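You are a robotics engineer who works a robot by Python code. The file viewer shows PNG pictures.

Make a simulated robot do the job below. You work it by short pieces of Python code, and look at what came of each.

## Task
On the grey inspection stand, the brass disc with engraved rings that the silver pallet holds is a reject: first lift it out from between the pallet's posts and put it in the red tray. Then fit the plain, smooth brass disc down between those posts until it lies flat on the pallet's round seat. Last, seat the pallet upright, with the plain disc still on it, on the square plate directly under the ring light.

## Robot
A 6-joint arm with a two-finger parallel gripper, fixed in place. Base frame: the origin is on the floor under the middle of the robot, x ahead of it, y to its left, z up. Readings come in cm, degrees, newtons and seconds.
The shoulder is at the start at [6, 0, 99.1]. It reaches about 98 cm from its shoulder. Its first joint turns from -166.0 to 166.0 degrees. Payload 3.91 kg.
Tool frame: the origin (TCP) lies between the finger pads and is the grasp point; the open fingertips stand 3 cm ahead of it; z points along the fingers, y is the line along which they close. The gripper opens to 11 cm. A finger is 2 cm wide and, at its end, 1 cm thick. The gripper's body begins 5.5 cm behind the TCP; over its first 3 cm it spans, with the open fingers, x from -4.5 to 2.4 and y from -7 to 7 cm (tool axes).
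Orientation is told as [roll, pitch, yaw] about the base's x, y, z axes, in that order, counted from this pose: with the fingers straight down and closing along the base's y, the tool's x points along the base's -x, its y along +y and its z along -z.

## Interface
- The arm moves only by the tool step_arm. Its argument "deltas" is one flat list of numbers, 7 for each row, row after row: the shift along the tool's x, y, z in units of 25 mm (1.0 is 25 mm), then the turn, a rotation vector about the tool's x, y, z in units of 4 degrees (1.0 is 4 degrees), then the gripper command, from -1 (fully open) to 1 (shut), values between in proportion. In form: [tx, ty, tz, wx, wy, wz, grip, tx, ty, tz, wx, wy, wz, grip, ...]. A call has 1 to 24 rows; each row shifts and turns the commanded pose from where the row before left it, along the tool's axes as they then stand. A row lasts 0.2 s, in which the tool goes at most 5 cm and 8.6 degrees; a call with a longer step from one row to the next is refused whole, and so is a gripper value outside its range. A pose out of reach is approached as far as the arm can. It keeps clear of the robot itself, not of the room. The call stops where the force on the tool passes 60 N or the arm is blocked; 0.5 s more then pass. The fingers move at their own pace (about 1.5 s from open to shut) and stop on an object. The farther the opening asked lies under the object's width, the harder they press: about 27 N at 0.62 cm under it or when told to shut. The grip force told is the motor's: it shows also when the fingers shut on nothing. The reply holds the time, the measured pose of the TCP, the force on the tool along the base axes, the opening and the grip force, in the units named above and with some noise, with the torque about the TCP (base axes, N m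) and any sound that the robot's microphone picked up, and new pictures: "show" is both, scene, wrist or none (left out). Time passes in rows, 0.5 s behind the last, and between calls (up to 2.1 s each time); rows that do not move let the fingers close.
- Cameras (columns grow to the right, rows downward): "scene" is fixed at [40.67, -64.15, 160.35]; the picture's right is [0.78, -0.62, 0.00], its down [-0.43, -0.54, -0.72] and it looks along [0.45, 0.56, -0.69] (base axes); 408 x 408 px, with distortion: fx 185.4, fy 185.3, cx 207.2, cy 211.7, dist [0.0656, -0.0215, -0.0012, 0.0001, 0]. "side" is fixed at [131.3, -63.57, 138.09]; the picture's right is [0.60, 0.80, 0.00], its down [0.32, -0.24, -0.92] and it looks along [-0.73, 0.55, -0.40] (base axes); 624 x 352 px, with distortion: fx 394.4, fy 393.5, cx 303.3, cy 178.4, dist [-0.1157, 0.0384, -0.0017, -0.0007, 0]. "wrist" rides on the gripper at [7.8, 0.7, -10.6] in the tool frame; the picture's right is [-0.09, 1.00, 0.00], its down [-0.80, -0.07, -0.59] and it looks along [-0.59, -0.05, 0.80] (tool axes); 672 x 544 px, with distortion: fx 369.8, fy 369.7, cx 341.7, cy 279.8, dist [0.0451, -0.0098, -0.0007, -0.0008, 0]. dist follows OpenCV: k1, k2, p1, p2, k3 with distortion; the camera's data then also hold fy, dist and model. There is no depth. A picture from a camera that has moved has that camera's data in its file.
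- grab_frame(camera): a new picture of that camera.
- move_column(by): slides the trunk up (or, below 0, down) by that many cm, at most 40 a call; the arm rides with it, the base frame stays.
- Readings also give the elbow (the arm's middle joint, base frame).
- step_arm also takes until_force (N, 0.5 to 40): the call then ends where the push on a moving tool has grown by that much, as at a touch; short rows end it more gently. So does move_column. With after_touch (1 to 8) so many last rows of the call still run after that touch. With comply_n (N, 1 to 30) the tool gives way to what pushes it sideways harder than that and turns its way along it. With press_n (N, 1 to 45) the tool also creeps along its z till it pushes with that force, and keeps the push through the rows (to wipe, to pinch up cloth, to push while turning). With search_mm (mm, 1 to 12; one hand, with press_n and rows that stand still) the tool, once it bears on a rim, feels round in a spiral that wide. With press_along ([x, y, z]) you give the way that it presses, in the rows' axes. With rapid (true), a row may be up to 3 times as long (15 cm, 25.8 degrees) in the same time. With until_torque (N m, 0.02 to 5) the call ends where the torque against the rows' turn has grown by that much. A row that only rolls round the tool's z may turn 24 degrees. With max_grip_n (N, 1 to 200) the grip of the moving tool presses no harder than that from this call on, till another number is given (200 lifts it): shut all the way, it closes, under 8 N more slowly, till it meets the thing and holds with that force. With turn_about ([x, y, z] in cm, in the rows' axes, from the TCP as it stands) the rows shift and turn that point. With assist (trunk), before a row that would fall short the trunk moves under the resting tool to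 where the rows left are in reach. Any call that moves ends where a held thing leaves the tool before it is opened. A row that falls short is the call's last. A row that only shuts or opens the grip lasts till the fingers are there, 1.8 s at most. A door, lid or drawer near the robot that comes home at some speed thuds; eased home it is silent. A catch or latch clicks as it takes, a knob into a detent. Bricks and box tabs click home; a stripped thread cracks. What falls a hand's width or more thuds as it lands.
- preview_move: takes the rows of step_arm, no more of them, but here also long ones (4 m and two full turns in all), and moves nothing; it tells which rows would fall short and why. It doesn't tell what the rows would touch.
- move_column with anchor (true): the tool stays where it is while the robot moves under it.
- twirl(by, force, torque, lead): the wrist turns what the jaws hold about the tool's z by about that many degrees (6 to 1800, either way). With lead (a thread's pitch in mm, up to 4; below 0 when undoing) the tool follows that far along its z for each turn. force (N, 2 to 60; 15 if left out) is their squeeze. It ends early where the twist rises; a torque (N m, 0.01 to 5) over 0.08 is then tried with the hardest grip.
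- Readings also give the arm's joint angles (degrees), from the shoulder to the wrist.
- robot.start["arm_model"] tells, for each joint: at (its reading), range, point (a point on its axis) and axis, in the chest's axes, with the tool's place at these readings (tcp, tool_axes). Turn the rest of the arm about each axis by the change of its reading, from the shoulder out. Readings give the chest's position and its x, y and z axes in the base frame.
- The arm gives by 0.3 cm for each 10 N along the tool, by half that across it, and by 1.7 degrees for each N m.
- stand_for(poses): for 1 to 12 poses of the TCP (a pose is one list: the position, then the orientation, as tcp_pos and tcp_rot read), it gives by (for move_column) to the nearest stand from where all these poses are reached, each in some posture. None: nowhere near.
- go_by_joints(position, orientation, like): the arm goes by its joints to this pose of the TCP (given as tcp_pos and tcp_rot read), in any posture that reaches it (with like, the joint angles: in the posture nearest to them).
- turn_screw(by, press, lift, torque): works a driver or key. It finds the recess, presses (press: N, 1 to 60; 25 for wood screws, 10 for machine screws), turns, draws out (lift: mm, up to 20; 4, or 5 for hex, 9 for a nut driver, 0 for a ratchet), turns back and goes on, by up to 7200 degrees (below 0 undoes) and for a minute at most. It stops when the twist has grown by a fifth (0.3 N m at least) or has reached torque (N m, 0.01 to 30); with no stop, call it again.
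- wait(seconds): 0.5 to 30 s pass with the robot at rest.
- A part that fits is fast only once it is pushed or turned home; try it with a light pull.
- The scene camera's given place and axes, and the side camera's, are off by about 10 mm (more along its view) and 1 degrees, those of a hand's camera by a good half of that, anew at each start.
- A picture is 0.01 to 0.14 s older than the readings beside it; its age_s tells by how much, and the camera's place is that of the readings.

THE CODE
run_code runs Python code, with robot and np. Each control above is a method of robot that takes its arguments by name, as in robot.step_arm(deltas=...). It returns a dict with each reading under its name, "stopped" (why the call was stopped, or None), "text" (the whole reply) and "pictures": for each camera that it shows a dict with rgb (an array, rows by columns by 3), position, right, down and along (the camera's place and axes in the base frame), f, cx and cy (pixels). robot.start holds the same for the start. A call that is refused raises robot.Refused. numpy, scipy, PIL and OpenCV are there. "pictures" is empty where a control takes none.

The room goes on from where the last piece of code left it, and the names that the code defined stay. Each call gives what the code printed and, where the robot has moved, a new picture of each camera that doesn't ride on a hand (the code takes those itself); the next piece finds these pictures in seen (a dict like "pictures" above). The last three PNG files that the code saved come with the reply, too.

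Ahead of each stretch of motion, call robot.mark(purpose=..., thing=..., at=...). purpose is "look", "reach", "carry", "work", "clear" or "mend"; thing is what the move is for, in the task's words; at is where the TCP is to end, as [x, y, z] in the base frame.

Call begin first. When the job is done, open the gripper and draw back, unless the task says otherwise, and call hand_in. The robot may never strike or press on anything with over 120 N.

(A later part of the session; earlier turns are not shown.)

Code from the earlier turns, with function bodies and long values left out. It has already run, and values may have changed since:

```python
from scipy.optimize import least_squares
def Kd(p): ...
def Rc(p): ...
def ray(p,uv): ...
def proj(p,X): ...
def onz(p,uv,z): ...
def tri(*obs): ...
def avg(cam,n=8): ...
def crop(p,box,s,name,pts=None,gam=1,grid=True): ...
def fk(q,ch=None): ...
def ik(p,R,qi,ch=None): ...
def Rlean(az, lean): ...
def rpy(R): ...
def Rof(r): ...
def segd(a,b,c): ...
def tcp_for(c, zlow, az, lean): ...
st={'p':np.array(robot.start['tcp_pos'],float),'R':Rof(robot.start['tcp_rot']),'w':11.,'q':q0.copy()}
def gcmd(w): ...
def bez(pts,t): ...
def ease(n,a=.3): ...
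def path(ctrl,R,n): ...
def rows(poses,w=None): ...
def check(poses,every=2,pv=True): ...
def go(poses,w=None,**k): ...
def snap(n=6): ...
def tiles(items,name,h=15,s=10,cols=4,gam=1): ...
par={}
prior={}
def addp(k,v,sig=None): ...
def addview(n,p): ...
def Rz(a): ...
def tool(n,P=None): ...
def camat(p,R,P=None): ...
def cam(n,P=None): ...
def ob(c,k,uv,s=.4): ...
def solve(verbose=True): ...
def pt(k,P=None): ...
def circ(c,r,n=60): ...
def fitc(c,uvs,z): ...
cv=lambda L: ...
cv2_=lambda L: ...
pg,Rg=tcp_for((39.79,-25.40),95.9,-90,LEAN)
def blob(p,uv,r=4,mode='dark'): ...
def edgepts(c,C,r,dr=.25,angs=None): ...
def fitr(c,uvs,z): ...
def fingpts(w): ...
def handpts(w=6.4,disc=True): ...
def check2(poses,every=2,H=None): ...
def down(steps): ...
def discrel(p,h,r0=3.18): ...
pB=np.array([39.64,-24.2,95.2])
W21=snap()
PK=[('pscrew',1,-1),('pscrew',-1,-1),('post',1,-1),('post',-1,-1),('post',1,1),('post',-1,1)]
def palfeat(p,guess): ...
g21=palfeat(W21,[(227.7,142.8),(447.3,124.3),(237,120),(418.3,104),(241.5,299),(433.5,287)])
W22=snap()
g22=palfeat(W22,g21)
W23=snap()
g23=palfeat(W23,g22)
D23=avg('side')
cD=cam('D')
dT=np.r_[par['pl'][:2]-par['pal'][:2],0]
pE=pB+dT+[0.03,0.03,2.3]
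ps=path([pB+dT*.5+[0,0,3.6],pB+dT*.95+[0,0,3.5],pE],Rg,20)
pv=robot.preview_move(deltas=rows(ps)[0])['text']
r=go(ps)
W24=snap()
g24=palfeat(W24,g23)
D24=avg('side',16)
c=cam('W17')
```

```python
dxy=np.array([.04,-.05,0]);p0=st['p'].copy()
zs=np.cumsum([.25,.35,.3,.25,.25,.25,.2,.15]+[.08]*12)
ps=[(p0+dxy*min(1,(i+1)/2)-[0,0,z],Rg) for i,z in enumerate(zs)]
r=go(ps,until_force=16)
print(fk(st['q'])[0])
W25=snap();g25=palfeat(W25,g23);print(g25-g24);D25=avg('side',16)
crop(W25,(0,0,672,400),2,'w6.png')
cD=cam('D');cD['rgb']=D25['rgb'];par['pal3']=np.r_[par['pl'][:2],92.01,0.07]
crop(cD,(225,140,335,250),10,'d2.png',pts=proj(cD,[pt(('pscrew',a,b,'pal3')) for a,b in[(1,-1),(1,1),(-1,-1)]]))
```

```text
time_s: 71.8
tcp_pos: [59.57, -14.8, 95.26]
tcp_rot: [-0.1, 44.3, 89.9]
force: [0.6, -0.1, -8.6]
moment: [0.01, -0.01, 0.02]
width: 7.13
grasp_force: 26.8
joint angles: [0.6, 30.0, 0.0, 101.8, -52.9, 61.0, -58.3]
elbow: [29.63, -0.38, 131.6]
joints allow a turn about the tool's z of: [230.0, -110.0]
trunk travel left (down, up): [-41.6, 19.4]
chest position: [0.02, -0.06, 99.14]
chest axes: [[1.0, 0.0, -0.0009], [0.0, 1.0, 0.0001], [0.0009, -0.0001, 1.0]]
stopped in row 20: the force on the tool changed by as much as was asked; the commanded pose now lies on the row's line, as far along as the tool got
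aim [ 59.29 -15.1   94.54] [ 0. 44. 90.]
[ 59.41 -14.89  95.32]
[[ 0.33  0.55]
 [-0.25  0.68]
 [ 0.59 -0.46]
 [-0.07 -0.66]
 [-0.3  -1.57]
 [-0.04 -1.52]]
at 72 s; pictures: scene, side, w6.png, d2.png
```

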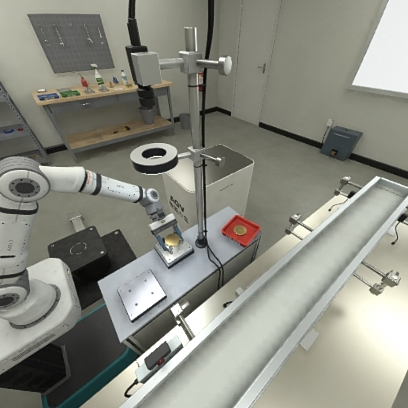

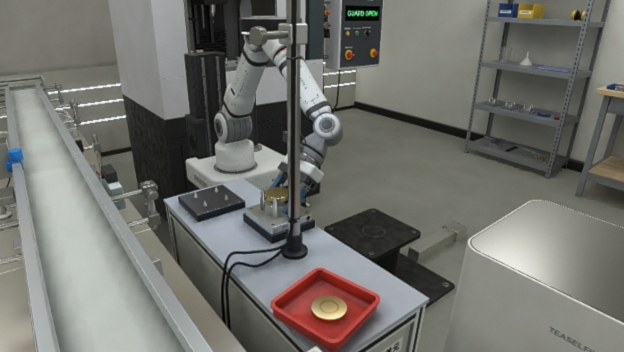

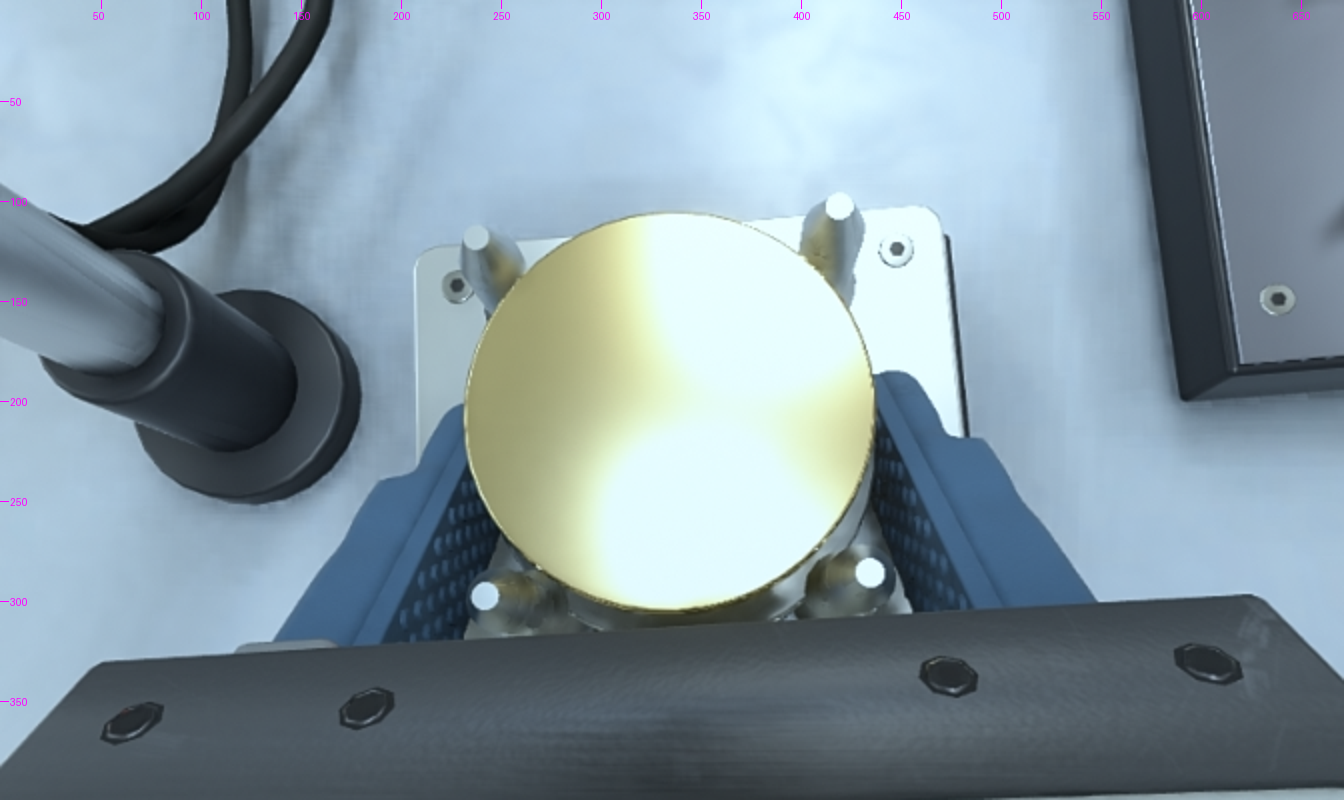

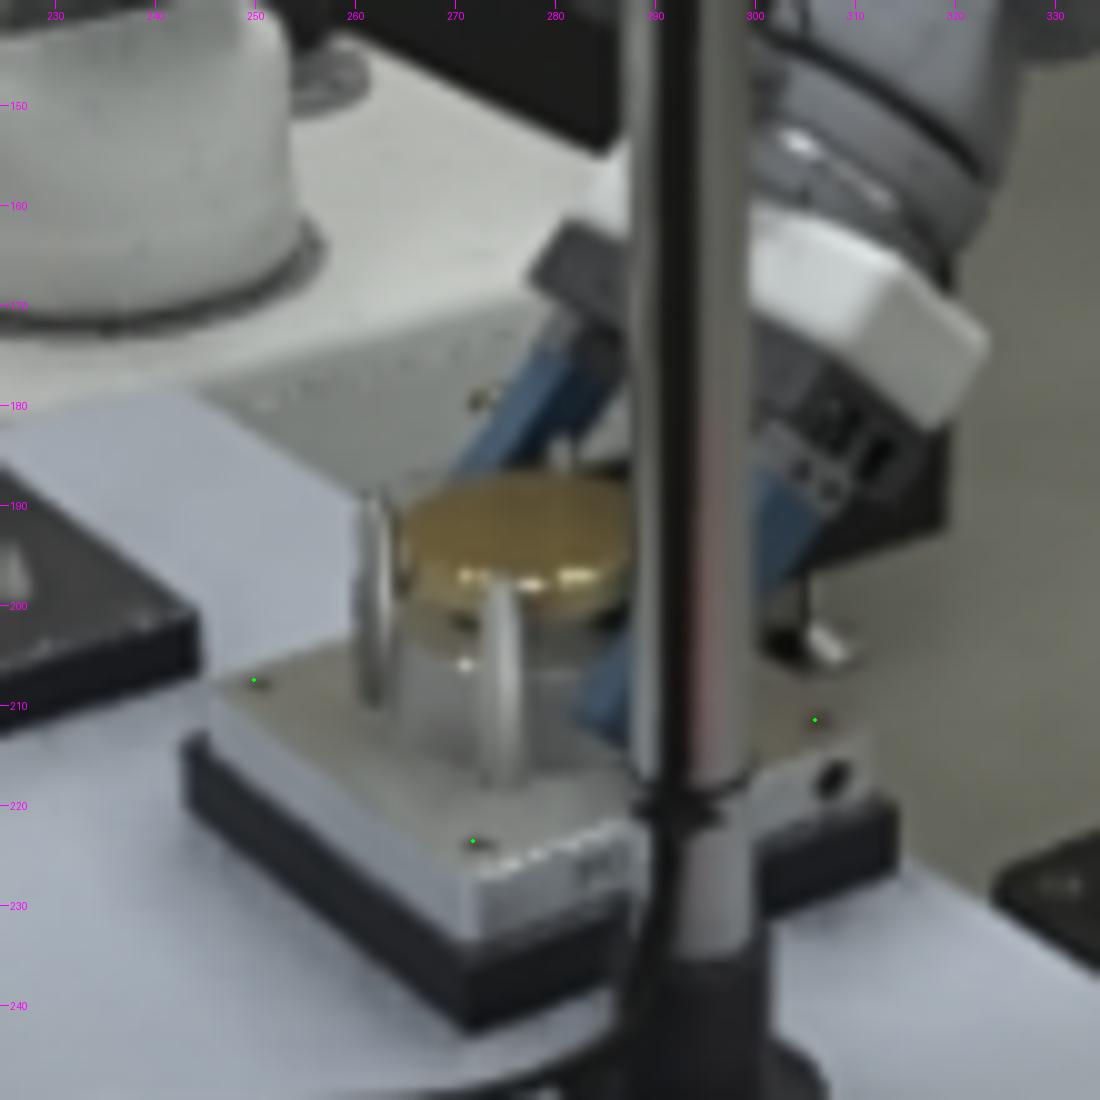

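```python
st['p']=np.array([59.29,-15.1,95.15]);st['R']=Rg
pF=np.array([56,-1,106.])
ps=path([st['p']+[0,1.5,4],st['p']+[0,6,8],pF],Rg,12)
check2(ps,3,handpts(10,False));assert 'every row' in robot.preview_move(deltas=rows(ps)[0])['text']
robot.mark(purpose='clear',thing='silver pallet',at=[float(x) for x in pF])
r=go([(st['p'],Rg)],w=9.5);assert r['width']>9
W26=snap()
r=go(ps,w=[9.5]*5+[11]*7)
W27=snap();D27=avg('side',16);S27=avg('scene',16)
crop(W27,(0,0,672,400),2,'w6.png',gam=1.4)
crop(D27,(160,150,440,352),5,'d2.png')
crop(S27,(100,130,280,335),5,'s2.png')
```

```text
0 [ 59.29 -14.99  95.44] [  1.  30. 102. -53.  61. -59.] e0.00 dq0 d0.3 arm-pole 18.3 hand-pole 5.6 rim 14.7 ring 13.0
3 [ 59.15 -12.45  99.24] [ -2.  27. 100. -50.  66. -61.] e0.00 dq2 d2.1 arm-pole 20.5 hand-pole 7.0 rim 15.6 ring 13.2
6 [ 58.13  -7.21 103.23] [ -8.  23.  99. -46.  72. -62.] e0.00 dq2 d2.2 arm-pole 25.6 hand-pole 11.6 rim 19.2 ring 15.6
9 [ 56.43  -2.09 105.6 ] [-14.  21.  98. -44.  78. -60.] e0.00 dq2 d1.5 arm-pole 31.0 hand-pole 16.8 rim 25.0 ring 19.1
11 [ 56.  -1. 106.] [-15.  20.  98. -43.  79. -60.] e0.00 dq0 d0.3 arm-pole 32.1 hand-pole 17.9 rim 26.2 ring 19.9
time_s: 73.5
tcp_pos: [59.49, -14.78, 95.17]
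tcp_rot: [-0.1, 44.3, 89.9]
force: [-0.7, 0.7, 0.3]
mean force: [-0.14, -0.06, -2.3]
moment: [-0.01, -0.01, -0.01]
width: 9.54
grasp_force: 0.0
joint angles: [0.6, 30.1, 0.0, 101.9, -53.0, 60.9, -58.2]
elbow: [29.26, -0.3, 131.8]
joints allow a turn about the tool's z of: [230.0, -110.0]
trunk travel left (down, up): [-41.6, 19.4]
chest position: [-0.04, -0.05, 99.15]
chest axes: [[1.0, 0.0, -0.0002], [0.0, 1.0, 0.0], [0.0002, 0.0, 1.0]]
aim [ 59.29 -15.1   95.15] [ 0. 44. 90.]
time_s: 76.2
tcp_pos: [56.03, -0.83, 105.99]
tcp_rot: [-0.3, 44.3, 89.9]
force: [-0.7, 0.9, 0.3]
moment: [-0.03, 0.04, 0.0]
width: 11.01
grasp_force: 0.0
joint angles: [-15.1, 20.4, 0.0, 98.4, -43.4, 79.0, -59.4]
elbow: [22.96, 4.63, 135.19]
joints allow a turn about the tool's z of: [230.0, -110.0]
trunk travel left (down, up): [-41.6, 19.4]
chest position: [0.11, -0.07, 99.11]
chest axes: [[1.0, 0.0, -0.0001], [0.0, 1.0, 0.0], [0.0001, 0.0, 1.0]]
aim [ 56.  -1. 106.] [ 0. 44. 90.]
at 76 s; pictures: scene, side, w6.png, d2.png, s2.png
```

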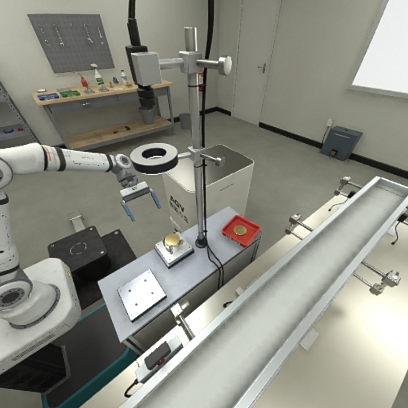

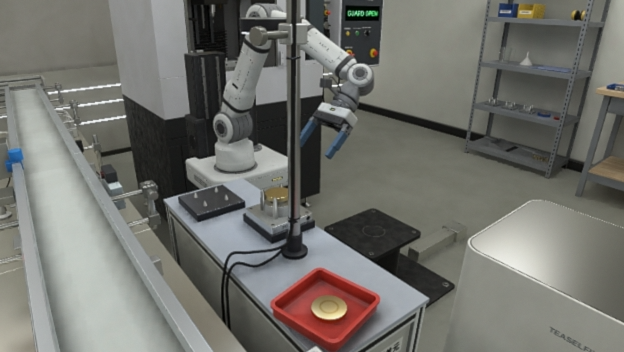

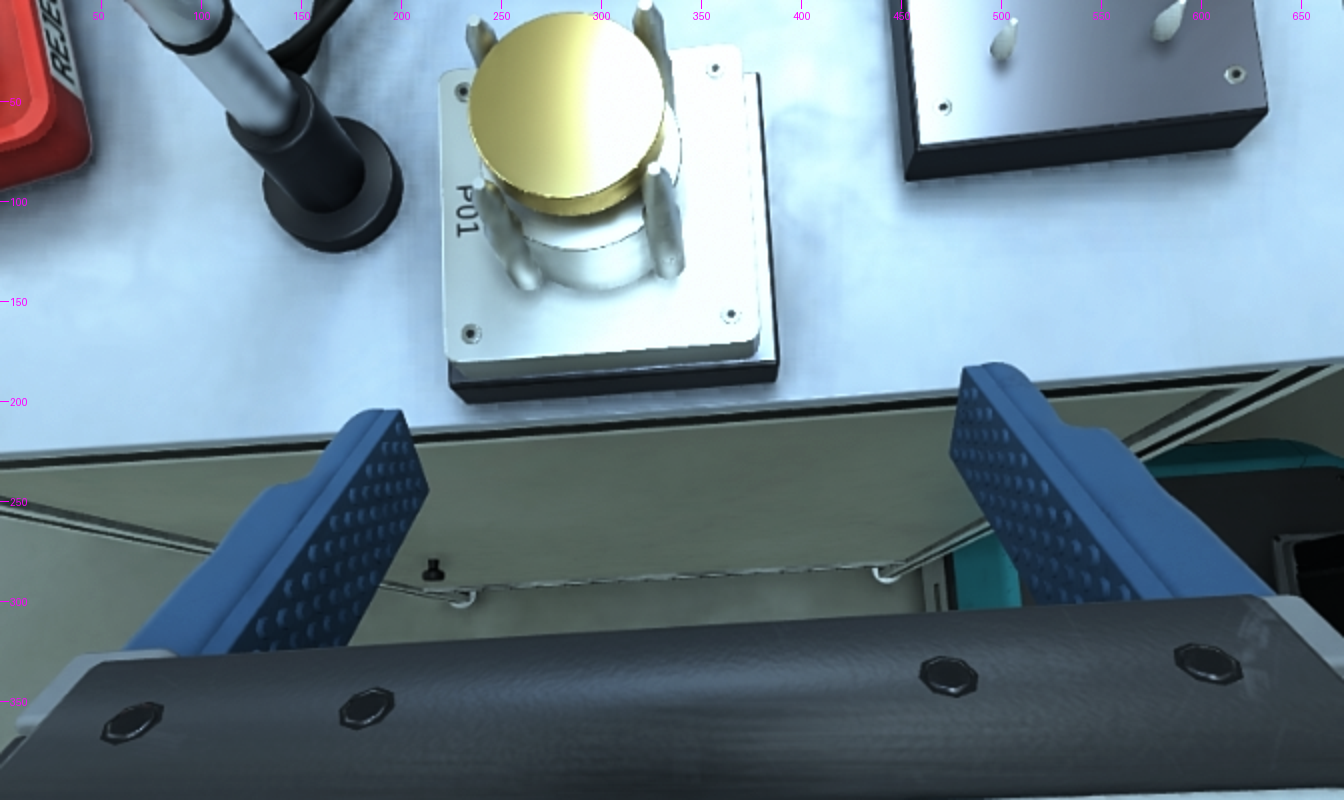

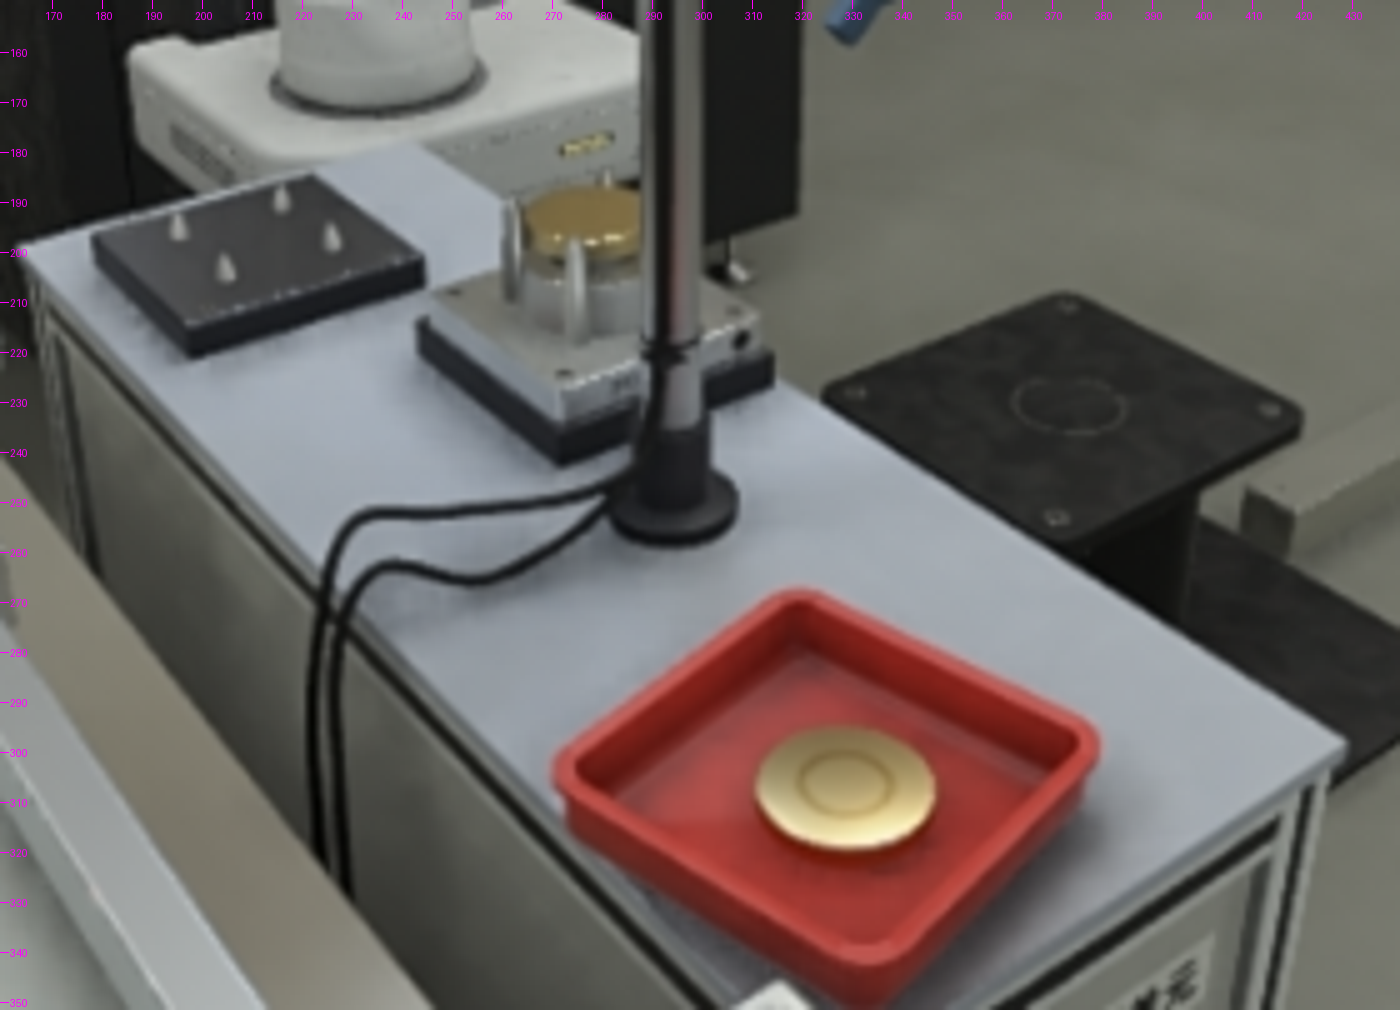

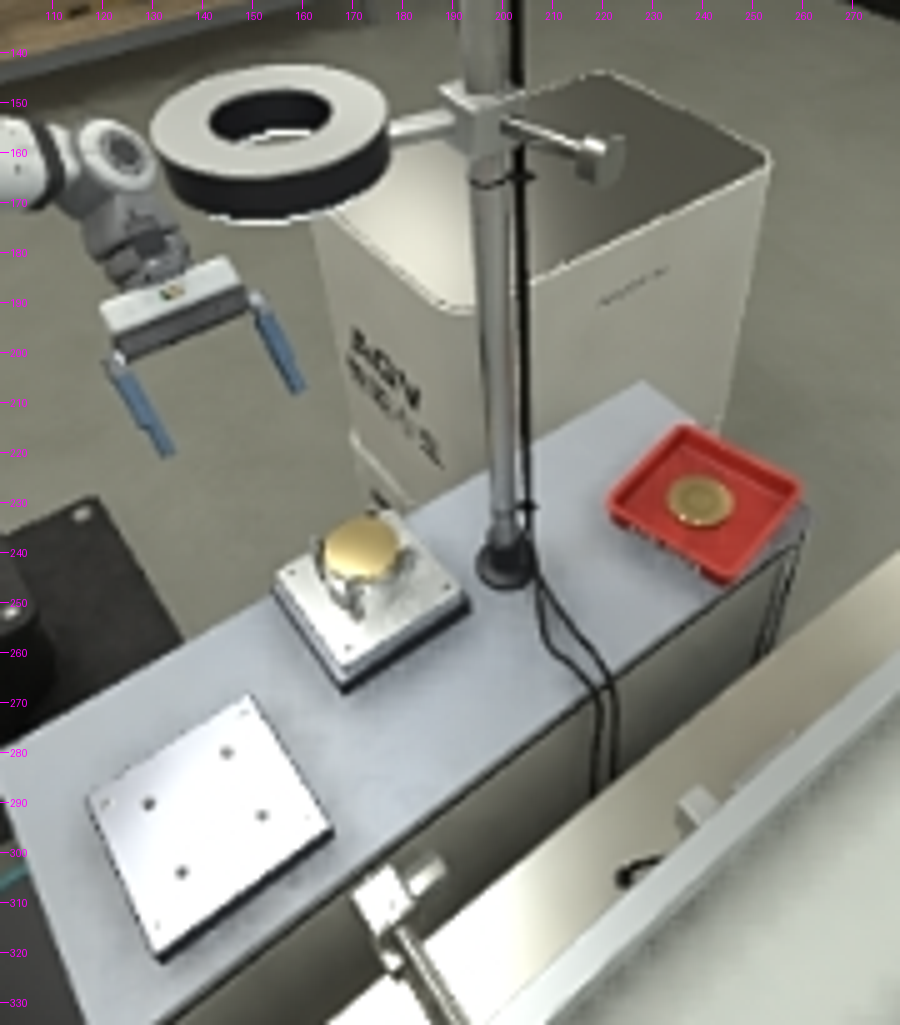

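```python
addview('W27',W27);prior['vW27']=(np.zeros(6),np.array([.09]*3+[.12]*3))
for k,uv in [(('pscrew',-1,-1),(357.3,34)),(('pscrew',1,1),(235,166.3)),(('pscrew',-1,1),(365.3,157)),(('pscrew',1,-1),(231,45.3))]: ob('W27',k+('pal3',),blob(W27,uv,3),.4)
for k,uv in [(('pscrew',1,-1),(272.2,224)),(('pscrew',1,1),(306.2,211.7)),(('pscrew',-1,-1),(250.3,207.7))]: ob('D',k+('pal3',),blob(D27,uv,2.2),.3)
import io,contextlib
with contextlib.redirect_stdout(io.StringIO()): solve()
print('before',par['pal'],'now',par['pal3'],'plate',par['pl'])
c=cam('W27');e=edgepts(c,[*par['pal3'][:2],96.8],3.18,.2)
for z in (96.6,96.8,97.): print(z,*fitr(c,e,z))
crop(c,(205,0,405,210),5,'a.png',pts=proj(c,circ([*par['pal3'][:2],96.8],3.18,30)),gam=1.3)
```

```text
before [ 39.8  -25.38  92.     0.14] now [ 59.47 -16.16  91.92   0.07] plate [ 59.37 -16.26  90.06   0.07]
96.6 [ 59.51 -16.42   3.19] 0.013
96.8 [ 59.48 -16.25   3.16] 0.013
97.0 [ 59.44 -16.09   3.13] 0.013
at 76 s; pictures: a.png
```

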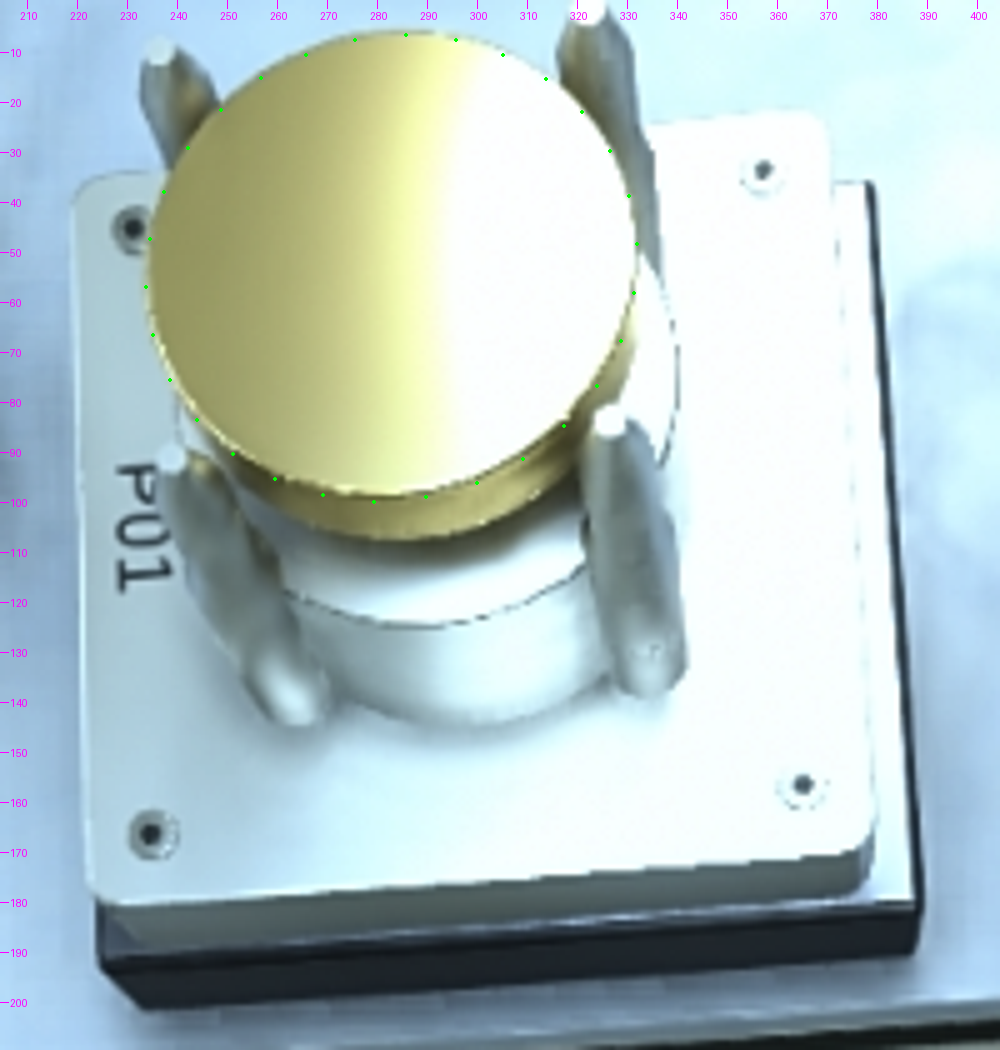

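Request:
hand_in()

```text
Handed in.
```

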